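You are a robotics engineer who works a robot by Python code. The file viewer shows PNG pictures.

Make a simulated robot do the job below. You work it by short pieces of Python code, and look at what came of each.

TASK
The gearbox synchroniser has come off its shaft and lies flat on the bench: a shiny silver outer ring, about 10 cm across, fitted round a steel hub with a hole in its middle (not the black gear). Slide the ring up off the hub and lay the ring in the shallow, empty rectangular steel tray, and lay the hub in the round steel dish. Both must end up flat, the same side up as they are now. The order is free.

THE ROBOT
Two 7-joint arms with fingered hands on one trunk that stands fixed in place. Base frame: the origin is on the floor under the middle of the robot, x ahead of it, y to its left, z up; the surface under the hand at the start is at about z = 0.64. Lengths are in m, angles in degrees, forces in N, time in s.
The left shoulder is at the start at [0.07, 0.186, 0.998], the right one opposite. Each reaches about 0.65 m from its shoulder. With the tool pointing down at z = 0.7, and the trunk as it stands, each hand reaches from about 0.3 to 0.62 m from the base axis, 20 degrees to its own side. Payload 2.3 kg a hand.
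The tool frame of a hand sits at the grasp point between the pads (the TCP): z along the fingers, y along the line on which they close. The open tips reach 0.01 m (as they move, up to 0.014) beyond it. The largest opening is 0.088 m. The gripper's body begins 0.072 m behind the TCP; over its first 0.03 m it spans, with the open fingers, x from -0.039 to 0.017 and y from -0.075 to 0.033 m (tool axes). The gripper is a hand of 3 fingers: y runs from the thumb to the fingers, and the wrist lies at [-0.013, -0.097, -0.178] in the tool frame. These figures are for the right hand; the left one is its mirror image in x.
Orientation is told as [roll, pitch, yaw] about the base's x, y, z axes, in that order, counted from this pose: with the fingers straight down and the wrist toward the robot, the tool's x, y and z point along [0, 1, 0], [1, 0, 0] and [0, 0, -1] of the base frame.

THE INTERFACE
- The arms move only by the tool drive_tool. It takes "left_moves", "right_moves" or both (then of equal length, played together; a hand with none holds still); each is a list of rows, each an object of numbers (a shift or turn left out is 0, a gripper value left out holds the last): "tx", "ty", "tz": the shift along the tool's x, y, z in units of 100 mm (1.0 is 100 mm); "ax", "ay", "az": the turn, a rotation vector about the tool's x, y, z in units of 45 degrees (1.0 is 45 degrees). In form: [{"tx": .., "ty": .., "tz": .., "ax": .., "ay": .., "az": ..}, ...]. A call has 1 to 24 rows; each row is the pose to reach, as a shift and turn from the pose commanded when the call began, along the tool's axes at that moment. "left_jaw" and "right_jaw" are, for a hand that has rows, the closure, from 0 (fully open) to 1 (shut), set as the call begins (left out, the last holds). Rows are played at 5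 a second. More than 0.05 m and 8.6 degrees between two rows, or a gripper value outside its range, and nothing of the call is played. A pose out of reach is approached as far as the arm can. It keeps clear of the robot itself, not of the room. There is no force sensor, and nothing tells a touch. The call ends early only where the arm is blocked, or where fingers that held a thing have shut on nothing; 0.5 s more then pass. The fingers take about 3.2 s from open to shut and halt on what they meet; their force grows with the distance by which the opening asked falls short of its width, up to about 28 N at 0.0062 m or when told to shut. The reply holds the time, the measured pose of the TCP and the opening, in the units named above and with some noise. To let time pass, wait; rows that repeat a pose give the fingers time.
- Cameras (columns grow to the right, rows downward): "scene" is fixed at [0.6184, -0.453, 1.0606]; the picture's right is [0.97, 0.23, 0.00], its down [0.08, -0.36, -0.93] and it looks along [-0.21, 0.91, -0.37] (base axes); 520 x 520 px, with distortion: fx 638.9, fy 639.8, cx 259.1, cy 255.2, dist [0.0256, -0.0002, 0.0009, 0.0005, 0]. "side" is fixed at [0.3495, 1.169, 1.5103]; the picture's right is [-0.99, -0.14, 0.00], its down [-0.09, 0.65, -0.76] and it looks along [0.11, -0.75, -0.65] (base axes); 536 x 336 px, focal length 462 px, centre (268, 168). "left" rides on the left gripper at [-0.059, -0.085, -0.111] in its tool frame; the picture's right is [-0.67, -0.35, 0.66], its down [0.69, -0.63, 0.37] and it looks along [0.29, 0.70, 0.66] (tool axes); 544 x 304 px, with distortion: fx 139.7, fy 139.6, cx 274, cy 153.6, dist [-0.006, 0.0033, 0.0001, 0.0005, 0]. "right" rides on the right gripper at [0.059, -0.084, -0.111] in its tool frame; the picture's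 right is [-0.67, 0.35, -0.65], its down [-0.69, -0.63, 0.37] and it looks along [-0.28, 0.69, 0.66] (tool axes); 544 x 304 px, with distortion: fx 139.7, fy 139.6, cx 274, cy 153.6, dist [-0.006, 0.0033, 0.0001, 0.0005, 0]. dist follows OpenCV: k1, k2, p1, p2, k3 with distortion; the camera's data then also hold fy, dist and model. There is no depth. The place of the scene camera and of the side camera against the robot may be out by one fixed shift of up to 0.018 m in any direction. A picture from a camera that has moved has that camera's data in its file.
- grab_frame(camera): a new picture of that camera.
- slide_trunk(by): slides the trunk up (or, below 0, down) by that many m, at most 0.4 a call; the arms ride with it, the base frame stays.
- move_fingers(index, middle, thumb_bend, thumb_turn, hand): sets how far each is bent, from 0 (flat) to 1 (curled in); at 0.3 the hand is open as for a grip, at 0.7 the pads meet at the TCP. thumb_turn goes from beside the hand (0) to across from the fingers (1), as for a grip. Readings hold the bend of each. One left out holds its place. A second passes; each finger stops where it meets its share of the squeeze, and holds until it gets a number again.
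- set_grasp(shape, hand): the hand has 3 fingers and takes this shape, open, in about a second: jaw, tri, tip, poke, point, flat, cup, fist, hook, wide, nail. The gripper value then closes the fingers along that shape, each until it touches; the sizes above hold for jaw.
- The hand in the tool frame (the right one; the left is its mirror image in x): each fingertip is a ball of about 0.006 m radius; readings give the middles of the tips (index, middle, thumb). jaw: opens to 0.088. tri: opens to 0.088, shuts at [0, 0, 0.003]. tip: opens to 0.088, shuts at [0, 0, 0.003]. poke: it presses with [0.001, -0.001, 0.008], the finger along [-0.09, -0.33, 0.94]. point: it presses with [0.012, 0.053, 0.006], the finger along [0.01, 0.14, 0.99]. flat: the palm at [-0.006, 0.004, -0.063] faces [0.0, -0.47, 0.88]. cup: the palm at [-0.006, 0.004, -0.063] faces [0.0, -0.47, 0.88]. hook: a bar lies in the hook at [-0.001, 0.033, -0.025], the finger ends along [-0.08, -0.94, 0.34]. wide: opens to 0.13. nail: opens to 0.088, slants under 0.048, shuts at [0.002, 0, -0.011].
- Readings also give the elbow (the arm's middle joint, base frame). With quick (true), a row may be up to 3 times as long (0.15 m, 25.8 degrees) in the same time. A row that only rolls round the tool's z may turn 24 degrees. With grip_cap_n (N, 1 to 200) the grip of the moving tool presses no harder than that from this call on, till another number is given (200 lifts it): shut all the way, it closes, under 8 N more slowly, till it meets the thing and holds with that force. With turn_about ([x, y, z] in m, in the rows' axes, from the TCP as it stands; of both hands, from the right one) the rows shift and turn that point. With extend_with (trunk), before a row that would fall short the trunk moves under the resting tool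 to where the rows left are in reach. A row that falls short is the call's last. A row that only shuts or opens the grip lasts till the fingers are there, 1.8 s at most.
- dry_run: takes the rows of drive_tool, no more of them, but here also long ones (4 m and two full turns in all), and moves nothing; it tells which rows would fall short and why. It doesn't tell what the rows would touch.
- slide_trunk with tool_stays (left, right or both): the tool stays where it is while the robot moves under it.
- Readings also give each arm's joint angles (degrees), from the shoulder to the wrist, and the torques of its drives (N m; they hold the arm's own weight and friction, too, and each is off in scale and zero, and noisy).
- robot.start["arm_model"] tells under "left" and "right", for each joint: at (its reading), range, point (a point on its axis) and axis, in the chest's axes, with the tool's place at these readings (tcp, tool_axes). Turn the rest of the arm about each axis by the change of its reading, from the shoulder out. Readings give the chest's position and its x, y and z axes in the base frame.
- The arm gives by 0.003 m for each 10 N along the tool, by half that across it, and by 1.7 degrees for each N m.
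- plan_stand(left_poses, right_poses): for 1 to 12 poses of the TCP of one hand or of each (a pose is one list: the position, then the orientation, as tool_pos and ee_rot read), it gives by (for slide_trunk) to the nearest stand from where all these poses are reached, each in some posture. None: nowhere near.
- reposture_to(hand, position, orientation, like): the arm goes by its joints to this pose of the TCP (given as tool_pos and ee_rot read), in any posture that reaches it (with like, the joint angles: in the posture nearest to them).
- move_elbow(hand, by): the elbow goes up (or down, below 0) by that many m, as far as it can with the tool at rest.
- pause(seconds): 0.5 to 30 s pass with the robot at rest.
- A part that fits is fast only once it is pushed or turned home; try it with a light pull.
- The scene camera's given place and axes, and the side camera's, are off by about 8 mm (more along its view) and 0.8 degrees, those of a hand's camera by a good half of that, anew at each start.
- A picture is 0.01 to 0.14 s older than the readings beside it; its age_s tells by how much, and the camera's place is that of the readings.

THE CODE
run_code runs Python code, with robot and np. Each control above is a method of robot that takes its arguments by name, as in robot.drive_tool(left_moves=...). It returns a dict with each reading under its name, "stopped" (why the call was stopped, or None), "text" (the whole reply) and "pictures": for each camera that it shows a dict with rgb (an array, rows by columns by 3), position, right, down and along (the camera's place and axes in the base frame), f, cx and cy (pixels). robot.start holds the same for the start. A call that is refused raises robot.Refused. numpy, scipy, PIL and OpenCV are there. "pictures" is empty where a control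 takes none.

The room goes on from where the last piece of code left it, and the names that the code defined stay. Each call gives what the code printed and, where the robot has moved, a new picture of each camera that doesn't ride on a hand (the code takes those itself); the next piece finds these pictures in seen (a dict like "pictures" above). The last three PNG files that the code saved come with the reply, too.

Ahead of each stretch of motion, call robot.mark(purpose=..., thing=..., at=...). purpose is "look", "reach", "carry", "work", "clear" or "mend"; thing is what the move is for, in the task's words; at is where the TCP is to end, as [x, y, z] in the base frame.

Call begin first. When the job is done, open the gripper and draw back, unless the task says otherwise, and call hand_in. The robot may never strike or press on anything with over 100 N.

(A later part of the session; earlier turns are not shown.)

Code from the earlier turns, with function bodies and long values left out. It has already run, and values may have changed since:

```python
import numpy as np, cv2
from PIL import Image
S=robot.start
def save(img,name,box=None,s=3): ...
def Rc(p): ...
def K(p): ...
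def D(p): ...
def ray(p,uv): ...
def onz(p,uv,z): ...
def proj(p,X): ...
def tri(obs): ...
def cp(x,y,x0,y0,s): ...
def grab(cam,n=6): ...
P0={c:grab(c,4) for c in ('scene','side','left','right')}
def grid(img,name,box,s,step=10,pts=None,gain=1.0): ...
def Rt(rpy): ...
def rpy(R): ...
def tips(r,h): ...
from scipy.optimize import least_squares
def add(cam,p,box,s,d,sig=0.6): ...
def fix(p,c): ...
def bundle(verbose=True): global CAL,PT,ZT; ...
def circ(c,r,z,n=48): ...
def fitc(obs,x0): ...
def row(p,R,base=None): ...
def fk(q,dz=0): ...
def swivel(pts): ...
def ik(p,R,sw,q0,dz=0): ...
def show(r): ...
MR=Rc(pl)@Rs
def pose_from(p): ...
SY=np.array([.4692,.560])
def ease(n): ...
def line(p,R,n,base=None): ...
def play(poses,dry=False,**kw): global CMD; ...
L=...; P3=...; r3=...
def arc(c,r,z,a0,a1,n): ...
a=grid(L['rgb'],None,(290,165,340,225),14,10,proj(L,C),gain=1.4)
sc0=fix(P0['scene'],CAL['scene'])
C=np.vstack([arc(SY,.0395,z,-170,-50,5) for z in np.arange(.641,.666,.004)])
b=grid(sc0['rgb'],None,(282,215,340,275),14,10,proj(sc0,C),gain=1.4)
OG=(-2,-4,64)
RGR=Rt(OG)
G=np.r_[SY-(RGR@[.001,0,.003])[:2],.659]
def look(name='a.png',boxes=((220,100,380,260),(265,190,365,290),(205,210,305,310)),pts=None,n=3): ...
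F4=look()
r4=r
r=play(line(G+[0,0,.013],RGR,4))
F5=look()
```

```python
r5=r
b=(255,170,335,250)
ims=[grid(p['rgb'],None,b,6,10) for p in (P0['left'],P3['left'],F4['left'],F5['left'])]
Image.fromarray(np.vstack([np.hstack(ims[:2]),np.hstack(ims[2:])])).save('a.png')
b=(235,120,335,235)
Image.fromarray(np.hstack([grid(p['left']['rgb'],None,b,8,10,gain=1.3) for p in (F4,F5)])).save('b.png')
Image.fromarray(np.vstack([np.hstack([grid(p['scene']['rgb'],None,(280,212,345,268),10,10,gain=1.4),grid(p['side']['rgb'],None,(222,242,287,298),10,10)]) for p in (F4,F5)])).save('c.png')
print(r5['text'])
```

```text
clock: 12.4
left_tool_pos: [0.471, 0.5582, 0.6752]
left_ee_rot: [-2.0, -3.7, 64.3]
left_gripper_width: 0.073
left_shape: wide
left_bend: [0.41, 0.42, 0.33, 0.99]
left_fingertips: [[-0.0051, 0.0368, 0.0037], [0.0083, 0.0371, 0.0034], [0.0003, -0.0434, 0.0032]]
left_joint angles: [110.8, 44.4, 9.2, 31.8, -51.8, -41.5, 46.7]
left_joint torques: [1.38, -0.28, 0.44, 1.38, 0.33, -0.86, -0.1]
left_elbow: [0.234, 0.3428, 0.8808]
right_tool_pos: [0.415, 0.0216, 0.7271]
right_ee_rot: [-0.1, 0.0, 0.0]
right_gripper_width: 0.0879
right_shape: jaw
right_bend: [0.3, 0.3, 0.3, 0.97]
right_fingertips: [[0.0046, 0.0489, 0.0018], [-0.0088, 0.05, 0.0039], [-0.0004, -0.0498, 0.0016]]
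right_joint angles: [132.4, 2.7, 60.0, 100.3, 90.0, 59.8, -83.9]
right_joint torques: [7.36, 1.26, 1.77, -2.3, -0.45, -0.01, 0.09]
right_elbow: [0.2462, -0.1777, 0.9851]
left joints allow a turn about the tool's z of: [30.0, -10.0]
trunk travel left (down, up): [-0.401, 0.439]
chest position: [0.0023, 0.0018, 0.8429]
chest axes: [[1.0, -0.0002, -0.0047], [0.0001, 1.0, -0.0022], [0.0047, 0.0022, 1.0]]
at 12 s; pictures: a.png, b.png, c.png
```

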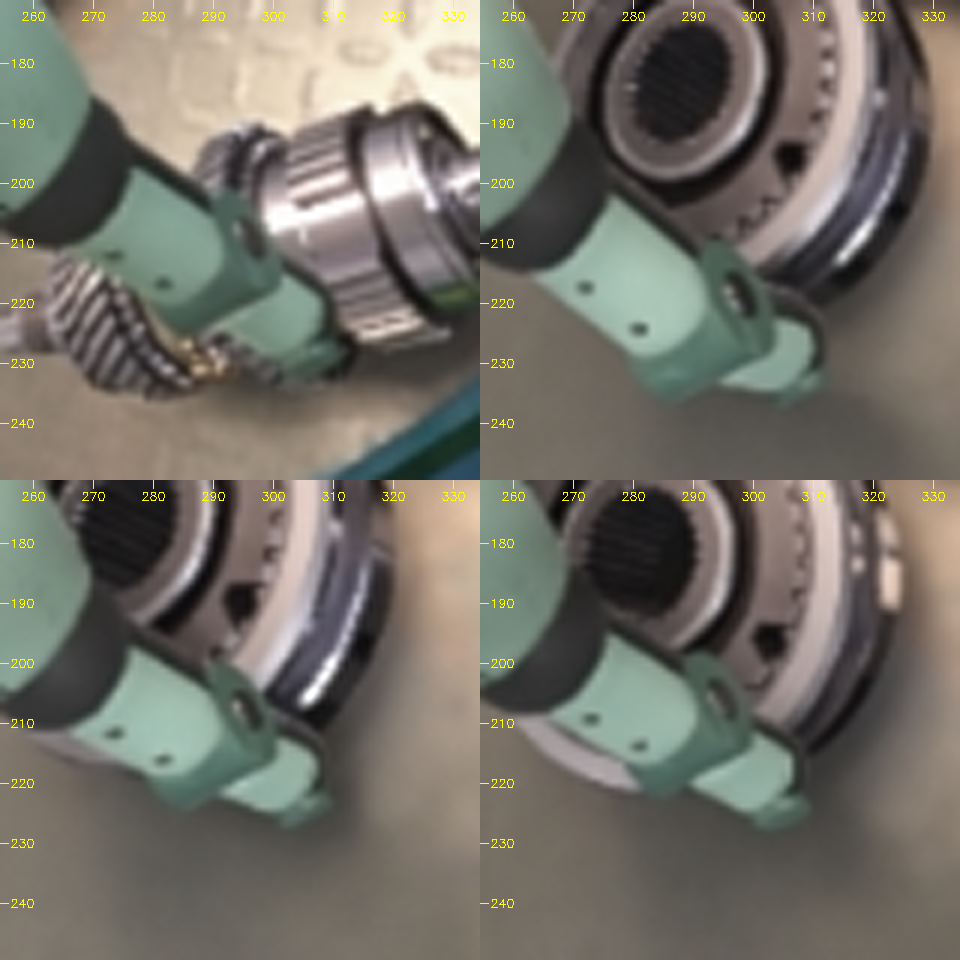

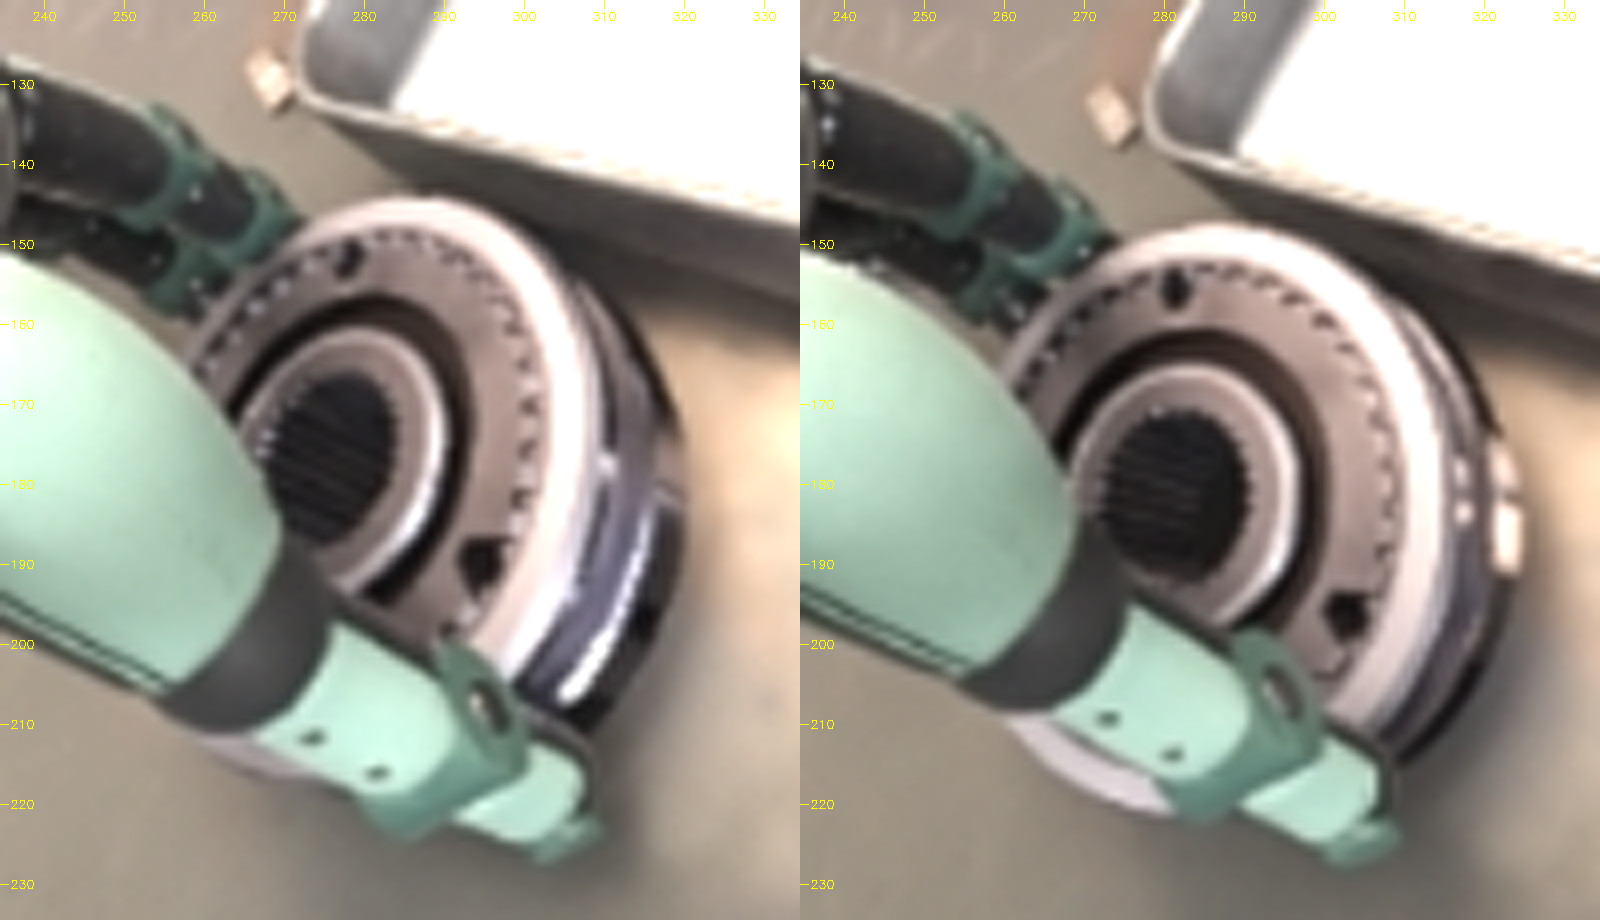

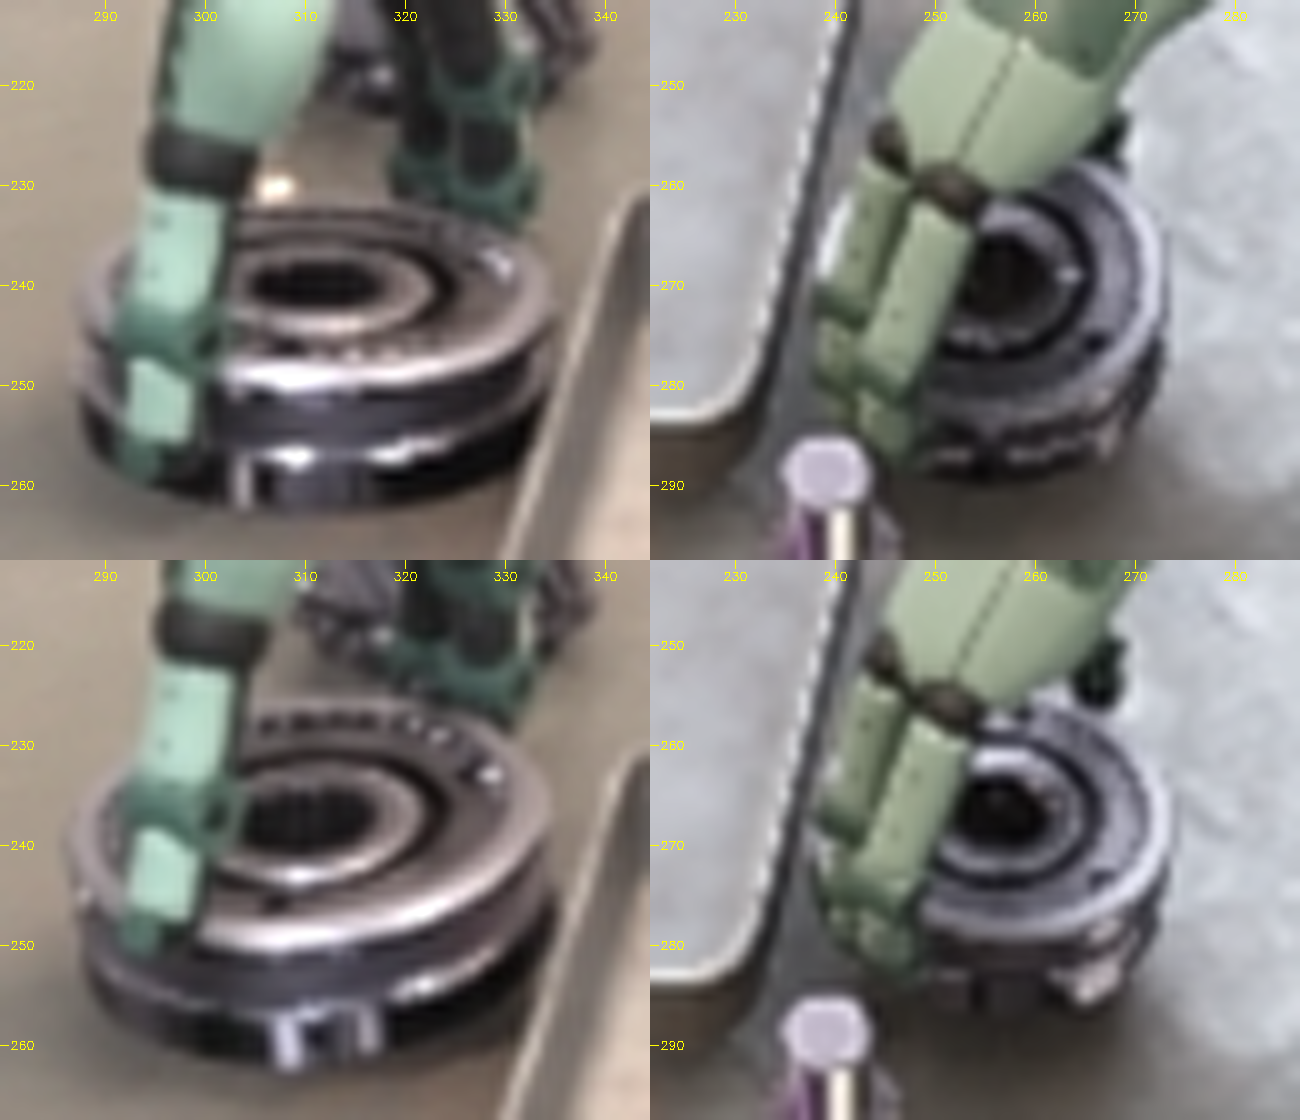

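```python
def toolcam(p):
    q=dict(p);q['position']=np.array([-.0595,-.0853,-.1108]);q['right'],q['down'],q['along']=MR;return fix(q,CAL['left'])
TC=toolcam(P0['left'])
for nm,ip,scr,tip in [('jaw',(247,230),(114,256),S['left_fingertips'][2]),('wide97',(257,291),(105,287),r3['left_fingertips'][2]),('grip',(246,228),(114,253),r4['left_fingertips'][2]),('now',(241,218),(111,239),r5['left_fingertips'][2])]:
    d=ray(TC,cp(*ip,255,170,6))
    print(nm,[TC['position']+d*(x-TC['position'][0])/d[0] for x in(-.007,-.009,-.011)],tip,proj(TC,tip))
def fitring(obs,cen,x0,r=.0392):
    def res(x):
        c=x[:3];n=np.array([x[3],x[4],1]);n/=np.linalg.norm(n);o=[]
        for p,uv in obs:
            d=ray(p,uv);X=p['position']+d*((c-p['position'])@n)/(d@n);o.append((np.linalg.norm(X-c)-r)*1000)
        for p,uv in cen:
            d=ray(p,uv);o+=list(np.cross(c+n*.001-p['position'],d)*1000)
        return o
    s=least_squares(res,x0);return s.x[:3],np.degrees(np.arctan(s.x[3:])),np.std(s.fun)
ob=[(F5['left'],cp(x-800,y,235,120,8)) for x,y in [(1220,222),(1130,238),(1040,305),(1320,245),(1400,320),(1440,420),(1445,520),(1420,630),(1370,710),(1140,812),(1050,765)]]
ob+=[(F5['scene'],cp(x,y-560,280,212,10)) for x,y in [(68,845),(553,810),(320,697),(300,945),(450,915)]]
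print(fitring(ob,[(F5['left'],cp(372,494,235,120,8)),(F5['scene'],cp(305,258,280,212,10)),(F5['side'],cp(340,253,222,242,10))],[*SY,.67,0,0]))
ob=[(F4['left'],cp(x,y,235,120,8)) for x,y in [(425,196),(330,215),(230,295),(510,222),(565,300),(585,400),(575,520),(535,635),(250,772)]]
ob+=[(F4['scene'],cp(x,y,280,212,10)) for x,y in [(78,295),(552,292),(320,203),(310,382),(450,362)]]
print(fitring(ob,[(F4['left'],cp(325,455,235,120,8)),(F4['scene'],cp(312,283,280,212,10)),(F4['side'],cp(342,278,222,242,10))],[*SY,.67,0,0]))
def wrench(ra,rb,dz=-.155):
    q=np.array(rb['left_joint angles']);p,R,_=fk(q,dz);J=[]
    for i in range(7):
        e=np.zeros(7);e[i]=.01;a,b,_=fk(q+e,dz);J.append((a-p)/np.radians(.01))
    dt=np.array(rb['left_joint torques'])-ra['left_joint torques']
    return np.linalg.lstsq(np.array(J),-dt,rcond=None)[0]
print('force on hand',wrench(r4,r5))
```

```text
jaw [array([-0.007 , -0.043 , -0.0122]), array([-0.009 , -0.0447, -0.0162]), array([-0.011 , -0.0464, -0.0202])] [0.0002, -0.0494, 0.0007] [[301.4599 220.9706]]
wide97 [array([-0.007 , -0.052 , -0.0173]), array([-0.009 , -0.0534, -0.0211]), array([-0.011 , -0.0547, -0.0249])] [-0.0001, -0.0555, -0.0004] [[304.5856 227.8751]]
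grip [array([-0.007 , -0.0427, -0.0122]), array([-0.009 , -0.0444, -0.0162]), array([-0.011 , -0.0462, -0.0202])] [0.0, -0.046, 0.0032] [[301.2668 217.2676]]
now [array([-0.007 , -0.0412, -0.0122]), array([-0.009 , -0.043 , -0.0162]), array([-0.011 , -0.0448, -0.0202])] [0.0003, -0.0434, 0.0032] [[299.6385 214.7142]]
(array([0.4674, 0.5573, 0.6715]), array([ -2.7627, -11.6848]), np.float64(0.8162789430482921))
(array([0.4678, 0.5591, 0.6651]), array([-1.5328, -1.3611]), np.float64(0.47438417584129006))
force on hand [2.5024 3.3349 8.5424]
at 12 s; pictures: none, as the robot has not moved
```

```python
robot.mark(purpose='mend',thing='silver outer ring, set flat again and gripped anew',at=[float(a) for a in G])
r=robot.move_fingers(thumb_bend=0.24,hand='left');show(r);r6=r
print('force on hand',wrench(r4,r6))
F6=look()
```

```text
stopped None
  clock 13.6
  left_tool_pos [0.4707, 0.5579, 0.6712]
  left_ee_rot [-1.8, -3.7, 64.1]
  left_gripper_width 0.0773
  left_bend [0.41, 0.42, 0.26, 0.96]
  left_fingertips [[-0.0051, 0.0368, 0.0037], [0.0083, 0.0371, 0.0034], [0.0008, -0.0545, 0.0002]]
  left_joint angles [110.5, 44.3, 8.9, 32.1, -52.0, -41.0, 47.2]
  left_joint torques [4.73, -1.07, 0.71, -2.41, -0.11, 0.4, 0.02]
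  left_elbow [0.2343, 0.3416, 0.8781]
  chest position [0.0021, 0.0019, 0.8427]
  right_tool_pos [0.414, 0.022, 0.7277]
[[0.4915 0.5889 0.67  ]
 [0.4796 0.595  0.6699]
 [0.4462 0.5093 0.6675]]
force on hand [-1.461  -1.5888  1.216 ]
left (220, 100, 380, 260) scale 4 x offset 0
scene (265, 190, 365, 290) scale 6 x offset 640
side (205, 210, 305, 310) scale 6 x offset 1240
at 14 s; pictures: scene, side, a.png
```

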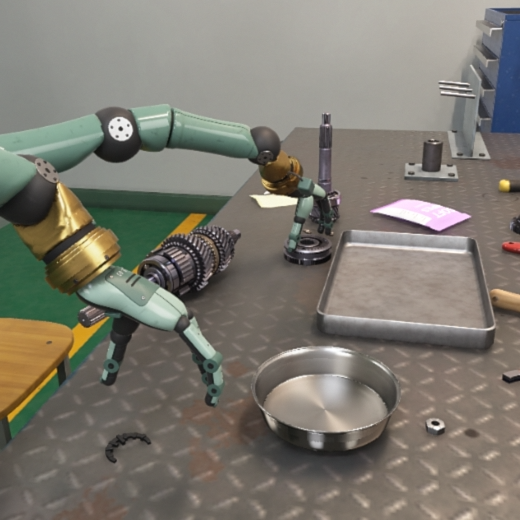

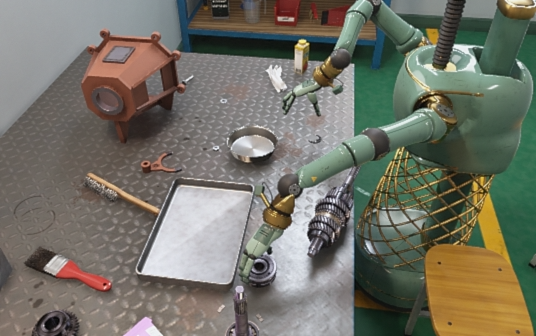

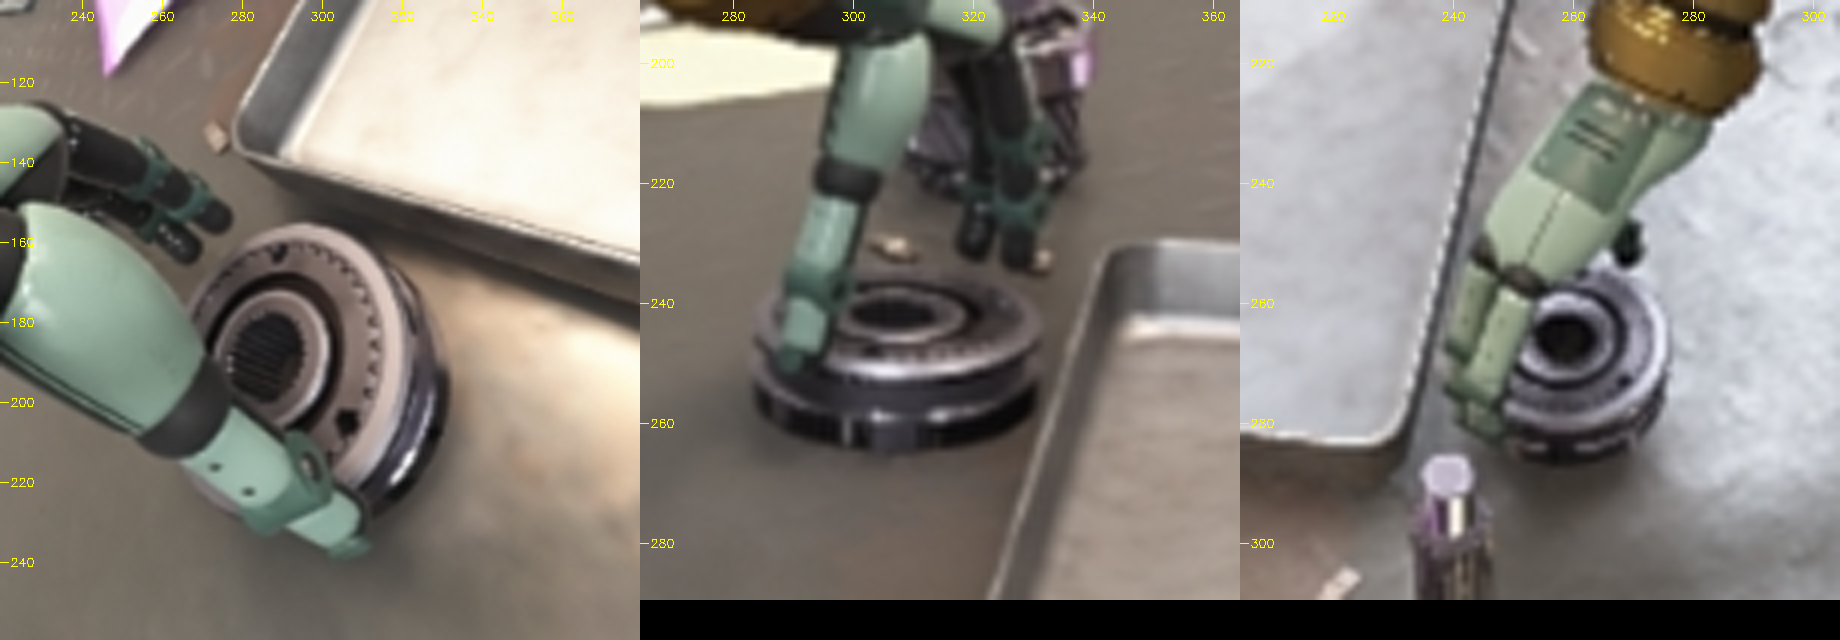

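```python
c6,e=tri([(F6['left'],cp(265,358,220,100,4)),(F6['scene'],cp(893-640,313,265,190,6)),(F6['side'],cp(1565-1240,338,205,210,6))]);print(c6,e)
C=np.vstack([circ(c6,.0395,.665),circ(c6,.011,.666,16),arc(c6,.0395,.641,-110,-20,12)])
a=grid(F6['left']['rgb'],None,(240,130,345,245),8,10,proj(F6['left'],np.vstack([C,tips(r6,'left')])),gain=1.2)
b=grid(F6['scene']['rgb'],None,(275,222,345,268),10,10,proj(F6['scene'],np.vstack([C,tips(r6,'left')])),gain=1.3)
c=grid(F6['side']['rgb'],None,(220,246,290,292),10,10,proj(F6['side'],np.vstack([C,tips(r6,'left')])))
Image.fromarray(np.hstack([a,np.vstack([b,c])])).save('a.png')
for o in [(0,0,56),(0,-1,56),(0,-2,56),(0,-3,58),(0,-4,58)]:
    R=Rt(o);g=np.r_[c6[:2],.659];w=g+R@np.array([.013,-.097,-.178])
    print(o,np.hypot(*(w[:2]-[.07,.1865])));play(line(g,R,3)+[(g+[0,0,.02],R),(g+[0,0,.04],R)],dry=True)
```

```text
[0.4629 0.5492 0.6658] [np.float64(0.0004738897730046845), np.float64(0.0004680101916669196), np.float64(0.00021063883895949733)]
(0, 0, 56) 0.4374173975962341
every row is in reach
left fingertips at the last pose, as now bent (base frame): [[0.487, 0.574, 0.695], [0.475, 0.582, 0.696], [0.43, 0.501, 0.699]]
(0, -1, 56) 0.4344255661713436
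every row is in reach
left fingertips at the last pose, as now bent (base frame): [[0.487, 0.574, 0.695], [0.475, 0.582, 0.696], [0.43, 0.501, 0.698]]
(0, -2, 56) 0.43146462641842115
every row is in reach
left fingertips at the last pose, as now bent (base frame): [[0.487, 0.574, 0.696], [0.475, 0.582, 0.697], [0.43, 0.501, 0.697]]
(0, -3, 58) 0.4291279696093512
every row is in reach
left fingertips at the last pose, as now bent (base frame): [[0.486, 0.575, 0.697], [0.474, 0.582, 0.698], [0.432, 0.5, 0.696]]
(0, -4, 58) 0.42626789147148175
every row is in reach
left fingertips at the last pose, as now bent (base frame): [[0.486, 0.575, 0.697], [0.474, 0.582, 0.698], [0.432, 0.5, 0.695]]
at 14 s; pictures: scene, side, a.png
```

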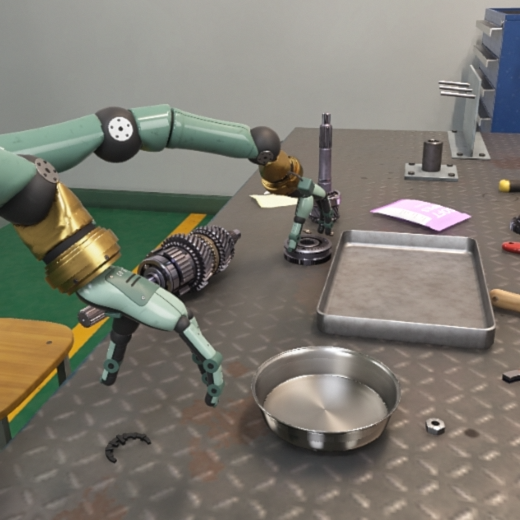

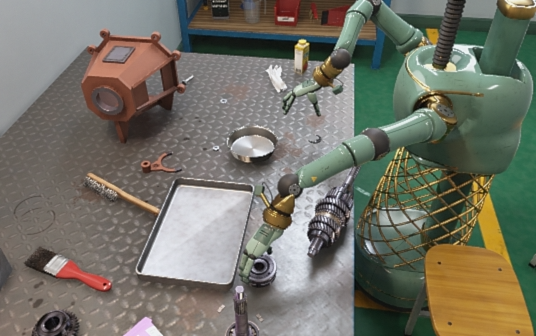

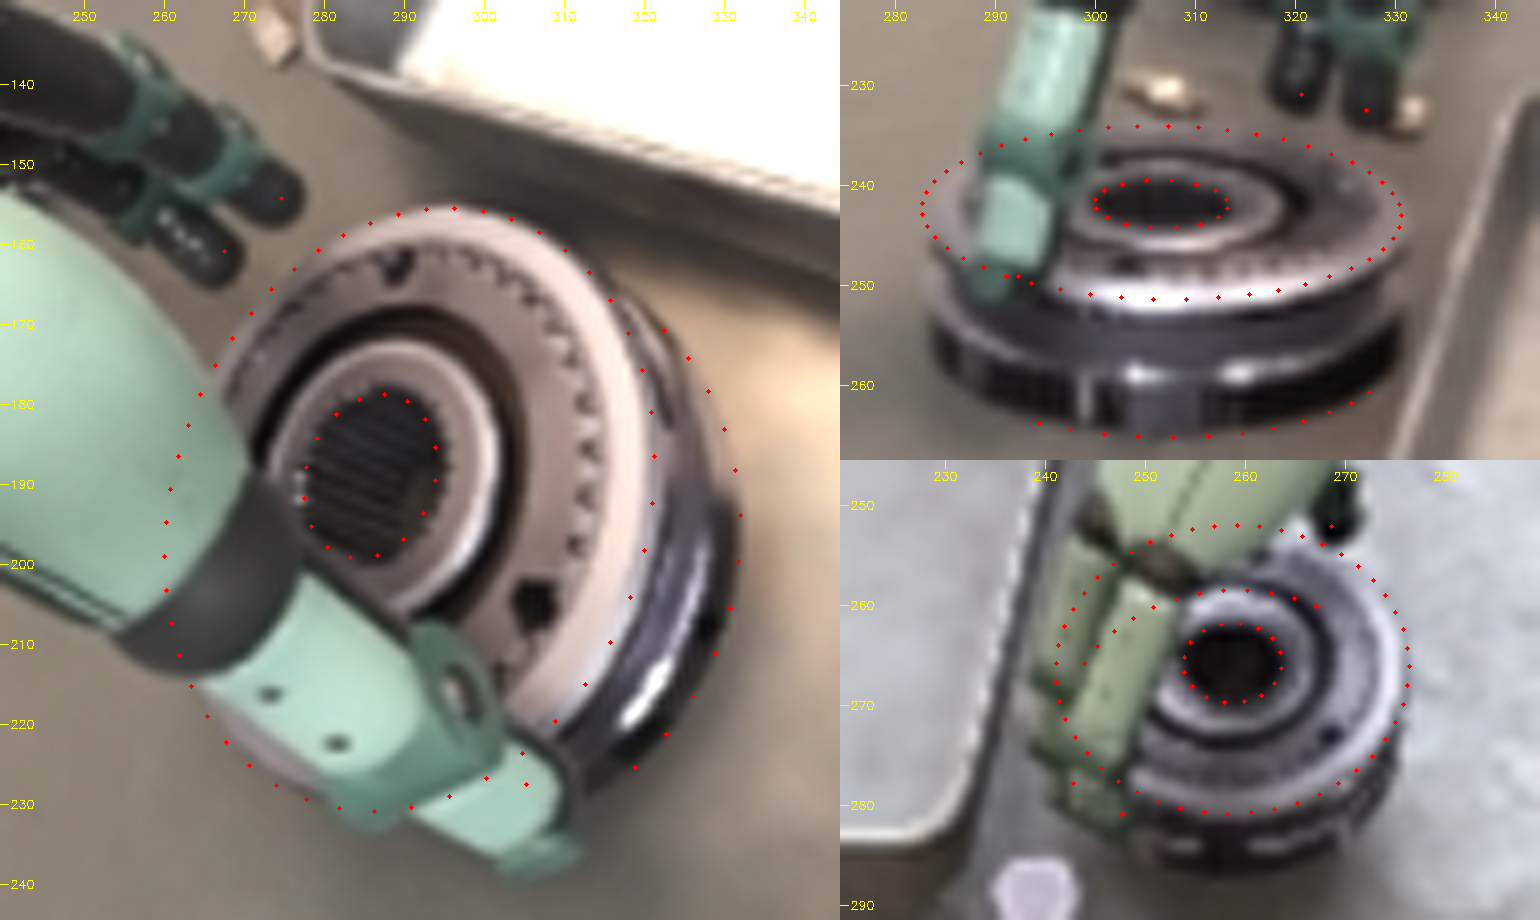

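```python
SY=np.array([.4632,.5495]);OG=(0,-3.5,62);RGR=Rt(OG)
G=np.r_[SY-(RGR@[.001,.001,.003])[:2],.6585]+[-.0005,.001,0];print(G)
a=line(G+[0,0,.014],RGR,4);b=line(G,RGR,3,base=a[-1])
if play(a+b+[(G+[0,0,.05],RGR)],dry=True):
    r=play(a+b,left_jaw=.27)
    if r['stopped'] is None and np.linalg.norm(np.array(r['left_tool_pos'])-G)<.003:
        r=play([(G,RGR)],left_jaw=1.0,grip_cap_n=200);r7a=r
        A7=grab('left',3)
        r=robot.pause(seconds=1.0);show(r);r7=r
F7=look()
d=np.abs(F7['left']['rgb'].astype(int)-A7['rgb']).astype(np.uint8)
grid(d,'b.png',(220,100,380,260),4,20,gain=4.)
```

```text
[0.463  0.549  0.6585]
every row is in reach
left fingertips at the last pose, as now bent (base frame): [[0.484, 0.576, 0.707], [0.471, 0.583, 0.708], [0.435, 0.498, 0.705]]
stopped None
  clock 15.5
  left_tool_pos [0.4651, 0.5476, 0.6572]
  left_ee_rot [0.1, -3.2, 62.0]
  left_gripper_width 0.0974
  left_bend [0.29, 0.28, 0.19, 0.98]
  left_fingertips [[-0.006, 0.0521, 0.0002], [0.0091, 0.0532, 0.0019], [-0.0003, -0.0529, -0.0005]]
  left_joint angles [115.6, 43.9, 3.1, 43.1, -56.0, -36.5, 52.9]
  left_joint torques [5.87, -2.11, 0.69, -2.24, -0.15, 0.26, 0.0]
  left_elbow [0.2278, 0.3451, 0.8917]
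  chest position [0.0047, 0.0032, 0.8426]
  right_tool_pos [0.4143, 0.0224, 0.7274]
[[0.4948 0.5907 0.6599]
 [0.482  0.5989 0.6583]
 [0.4406 0.5008 0.6547]]
cmd [0.463  0.549  0.6585] [ 0.  -3.5 62. ]
stopped None
  clock 16.8
  left_tool_pos [0.4652, 0.5476, 0.6589]
  left_ee_rot [-0.1, -3.6, 62.0]
  left_gripper_width 0.0785
  left_bend [0.33, 0.37, 0.34, 0.98]
  left_fingertips [[-0.006, 0.0457, 0.0027], [0.0096, 0.0427, 0.004], [0.0004, -0.0433, 0.0029]]
  left_joint angles [115.6, 43.9, 3.1, 43.0, -56.1, -36.3, 53.0]
  left_joint torques [4.08, -2.06, 0.06, -0.6, -0.07, -0.28, -0.07]
  left_elbow [0.2278, 0.3451, 0.8917]
  chest position [0.0044, 0.0028, 0.8427]
  right_tool_pos [0.4141, 0.0221, 0.7276]
[[0.492  0.5852 0.6591]
 [0.4769 0.59   0.6576]
 [0.4446 0.5098 0.6533]]
cmd [0.463  0.549  0.6585] [ 0.  -3.5 62. ]
stopped None
  clock 17.8
  left_tool_pos [0.4653, 0.5476, 0.659]
  left_ee_rot [-0.2, -3.7, 62.2]
  left_gripper_width 0.0786
  left_bend [0.33, 0.37, 0.35, 0.98]
  left_fingertips [[-0.0062, 0.0455, 0.0034], [0.0096, 0.0427, 0.004], [0.0004, -0.0433, 0.0029]]
  left_joint angles [115.5, 43.9, 3.0, 43.1, -56.1, -36.1, 53.2]
  left_joint torques [3.81, -1.51, 0.35, -1.01, -0.02, -0.28, -0.09]
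  left_elbow [0.2278, 0.3451, 0.8917]
  chest position [0.0037, 0.0026, 0.8419]
  right_tool_pos [0.4141, 0.0222, 0.7274]
[[0.4921 0.5851 0.6586]
 [0.4768 0.59   0.6577]
 [0.4449 0.5097 0.6533]]
left (220, 100, 380, 260) scale 4 x offset 0
scene (265, 190, 365, 290) scale 6 x offset 640
side (205, 210, 305, 310) scale 6 x offset 1240
at 18 s; pictures: scene, side, a.png, b.png
```

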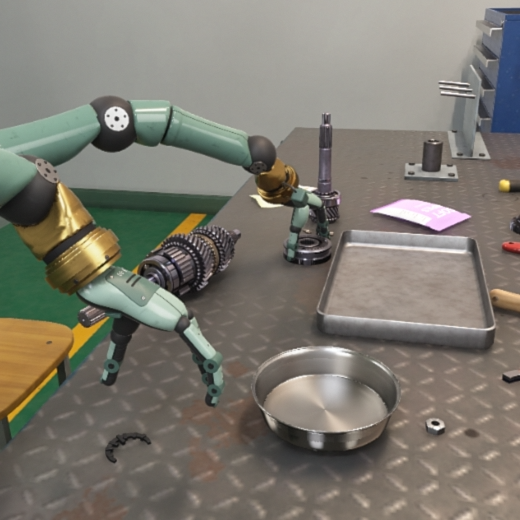

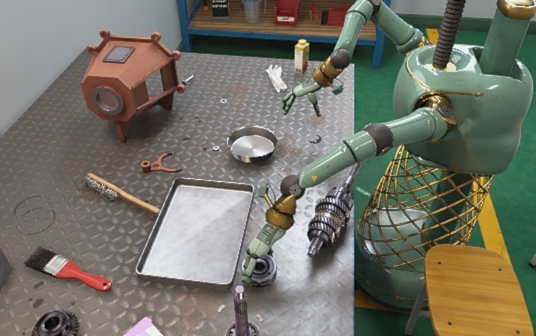

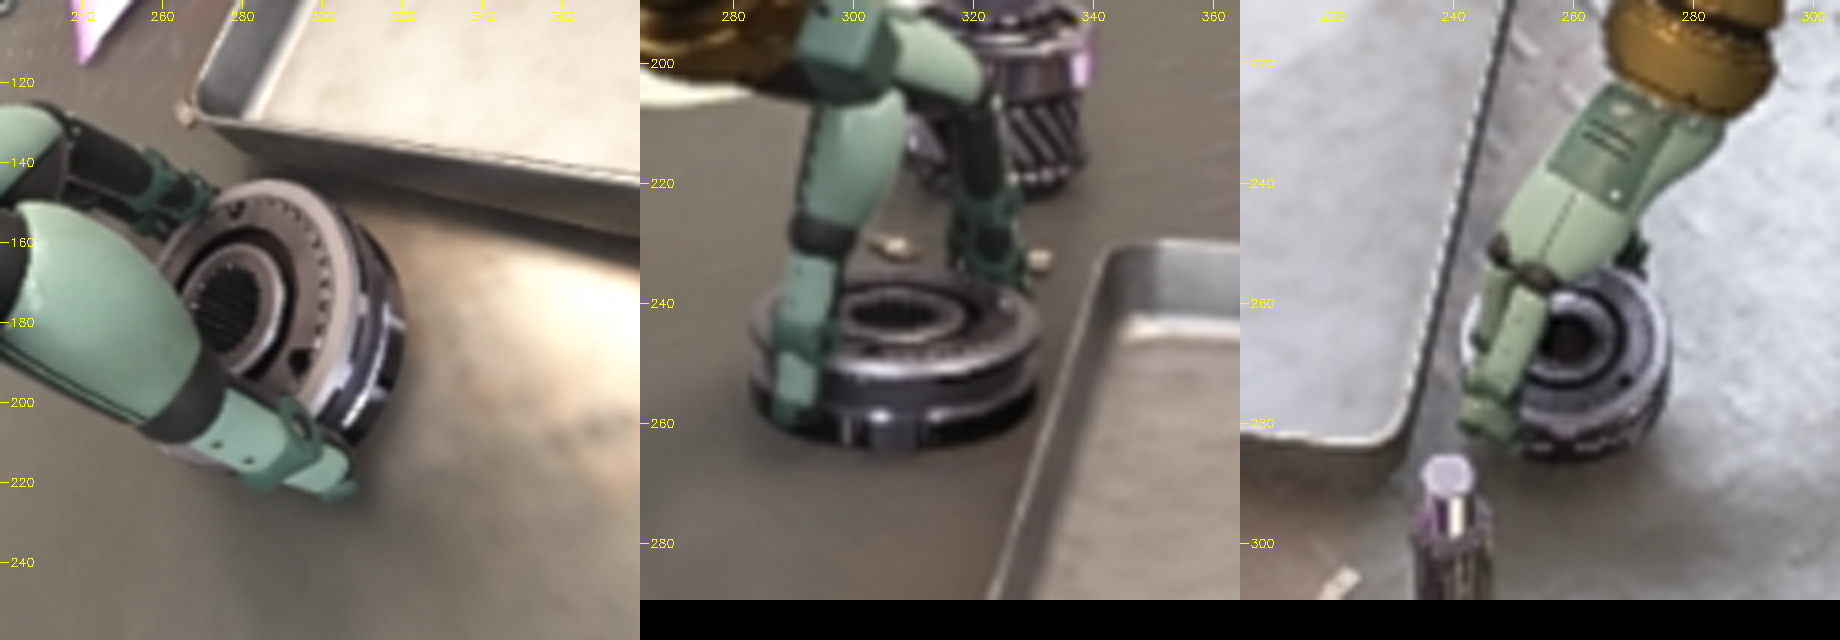

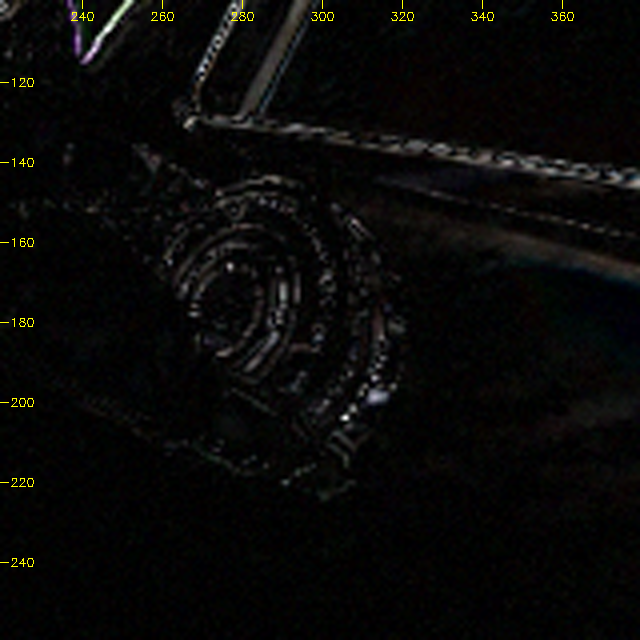

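```python
robot.mark(purpose='work',thing='silver outer ring, slid up off the hub',at=[float(a) for a in G+[0,0,.048]])
r=play(line(G+[0,0,.008],RGR,4));r8=r
print('force on hand',wrench(r4,r8))
F8=look()
def big(F,name='b.png',bl=(240,125,345,240),bs=(275,214,345,270),bd=(220,236,290,292),pts=None):
    a=grid(F['left']['rgb'],None,bl,8,10,None if pts is None else proj(F['left'],pts),gain=1.2)
    b=grid(F['scene']['rgb'],None,bs,8,10,None if pts is None else proj(F['scene'],pts),gain=1.3)
    c=grid(F['side']['rgb'],None,bd,8,10,None if pts is None else proj(F['side'],pts))
    bc=np.vstack([b,c]);H=max(len(a),len(bc))
    Image.fromarray(np.hstack([np.pad(i,((0,H-i.shape[0]),(0,0),(0,0))) for i in (a,bc)])).save(name)
big(F8,'a.png')
```

```text
stopped stopped in row 4 (left hand): the held thing left the tool; the commanded pose is now the measured one
  clock 19.7
  left_tool_pos [0.4636, 0.5489, 0.6732]
  left_ee_rot [0.1, -3.7, 62.4]
  left_gripper_width 0.008
  left_bend [0.59, 0.74, 0.67, 1.0]
  left_fingertips [[-0.0047, 0.0169, 0.0041], [0.0095, 0.0001, -0.0016], [-0.0016, -0.0061, 0.0004]]
  left_joint angles [116.9, 43.7, 3.1, 41.9, -55.6, -38.5, 51.7]
  left_joint torques [4.23, -2.68, 1.11, -0.66, 0.19, 0.63, -0.03]
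  left_elbow [0.2291, 0.3411, 0.8974]
  chest position [0.0019, 0.0026, 0.8428]
  right_tool_pos [0.4148, 0.0237, 0.727]
[[0.4757 0.5619 0.6702]
 [0.4552 0.5533 0.6748]
 [0.4622 0.5428 0.6724]]
cmd [0.463  0.549  0.6665] [ 0.  -3.5 62. ]
force on hand [-2.2056  2.8249  3.0159]
left (220, 100, 380, 260) scale 4 x offset 0
scene (265, 190, 365, 290) scale 6 x offset 640
side (205, 210, 305, 310) scale 6 x offset 1240
at 27 s; pictures: scene, side, a.png
```

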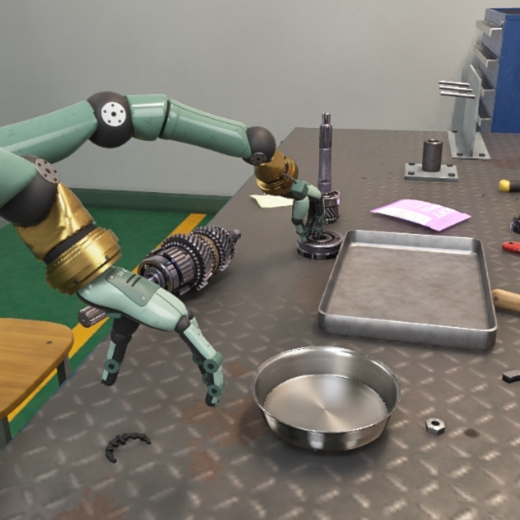

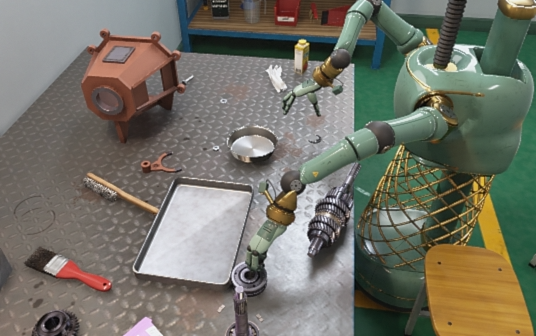

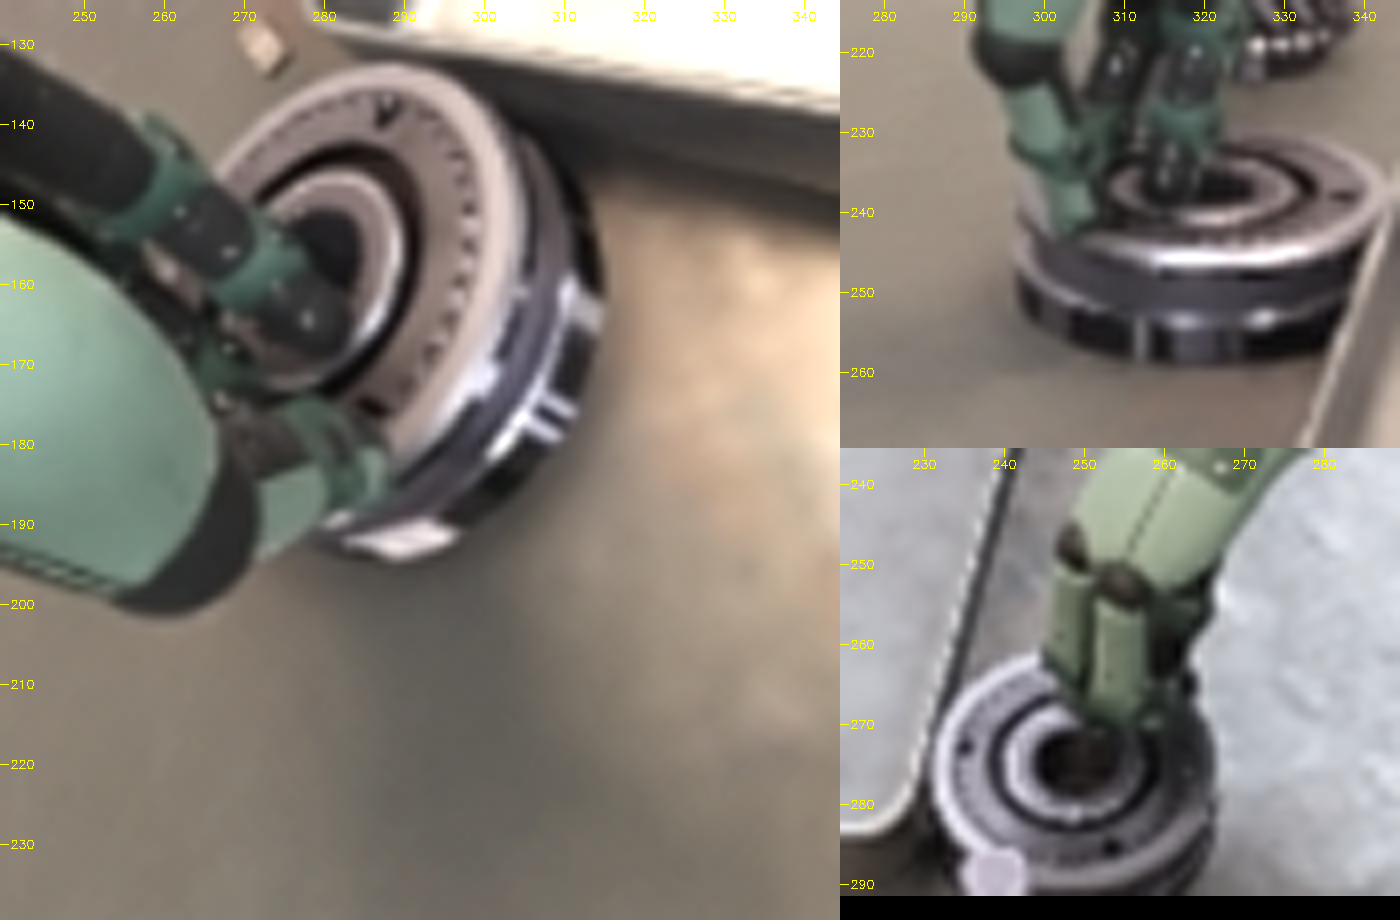

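```python
F9={c:fix(grab(c,1),CAL[c]) for c in ('left','scene','side')}
big(F9,'a.png',bl=(235,110,340,225),bs=(285,210,355,266),bd=(215,244,285,300),pts=tips(r8,'left'))
print(r8['text'])
def t3(F,l=None,s=None,d=None):
    ob=[]
    if l: ob.append((F['left'],cp(*l,235,120,8)))
    if s: ob.append((F['scene'],cp(*s,280,212,10)))
    if d: ob.append((F['side'],cp(*d,222,242,10)))
    X,e=tri(ob);return X,np.round(e,4)
print('F4 c',t3(F4,(325,455),(312,283),(342,278)),'s1',t3(F4,(347,260),(495,262)))
print('F5 c',t3(F5,(372,494),(305,258),(340,253)),'s1',t3(F5,(375,290),(487,213)),'s2',t3(F5,(548,612),(273,345),(372,155)))
b=(235,120,335,235)
Image.fromarray(np.hstack([grid(p['left']['rgb'],None,b,8,10,gain=1.5) for p in (F4,F7)])).save('b.png')
```

```text
clock: 19.7
left_tool_pos: [0.4636, 0.5489, 0.6732]
left_ee_rot: [0.1, -3.7, 62.4]
left_gripper_width: 0.008
left_shape: wide
left_bend: [0.59, 0.74, 0.67, 1.0]
left_fingertips: [[-0.0047, 0.0169, 0.0041], [0.0095, 0.0001, -0.0016], [-0.0016, -0.0061, 0.0004]]
left_joint angles: [116.9, 43.7, 3.1, 41.9, -55.6, -38.5, 51.7]
left_joint torques: [4.23, -2.68, 1.11, -0.66, 0.19, 0.63, -0.03]
left_elbow: [0.2291, 0.3411, 0.8974]
right_tool_pos: [0.4148, 0.0237, 0.727]
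right_ee_rot: [-0.2, 0.0, 0.0]
right_gripper_width: 0.0879
right_shape: jaw
right_bend: [0.3, 0.3, 0.3, 0.97]
right_fingertips: [[0.0046, 0.0489, 0.0018], [-0.0088, 0.05, 0.0039], [-0.0004, -0.0498, 0.0016]]
right_joint angles: [131.9, 2.3, 59.9, 99.3, 90.2, 59.8, -84.4]
right_joint torques: [8.53, 2.03, 2.05, -1.99, -0.55, -0.01, 0.14]
right_elbow: [0.2499, -0.1771, 0.9875]
left joints allow a turn about the tool's z of: [40.0, -20.0]
trunk travel left (down, up): [-0.401, 0.439]
chest position: [0.0019, 0.0026, 0.8428]
chest axes: [[1.0, 0.0009, -0.0025], [-0.0009, 1.0, -0.0018], [0.0025, 0.0018, 1.0]]
stopped in row 4 (left hand): the held thing left the tool; the commanded pose is now the measured one
F4 c (array([0.468 , 0.5595, 0.6658]), array([0.0004, 0.0003, 0.0001])) s1 (array([0.4951, 0.5778, 0.6643]), array([0.0015, 0.0015]))
F5 c (array([0.4676, 0.5569, 0.6715]), array([0.0009, 0.0003, 0.0012])) s1 (array([0.494 , 0.5744, 0.6745]), array([0.0013, 0.0013])) s2 (array([0.4666, 0.5263, 0.6676]), array([0.0004, 0.0004, 0.0001]))
at 30 s; pictures: a.png, b.png
```

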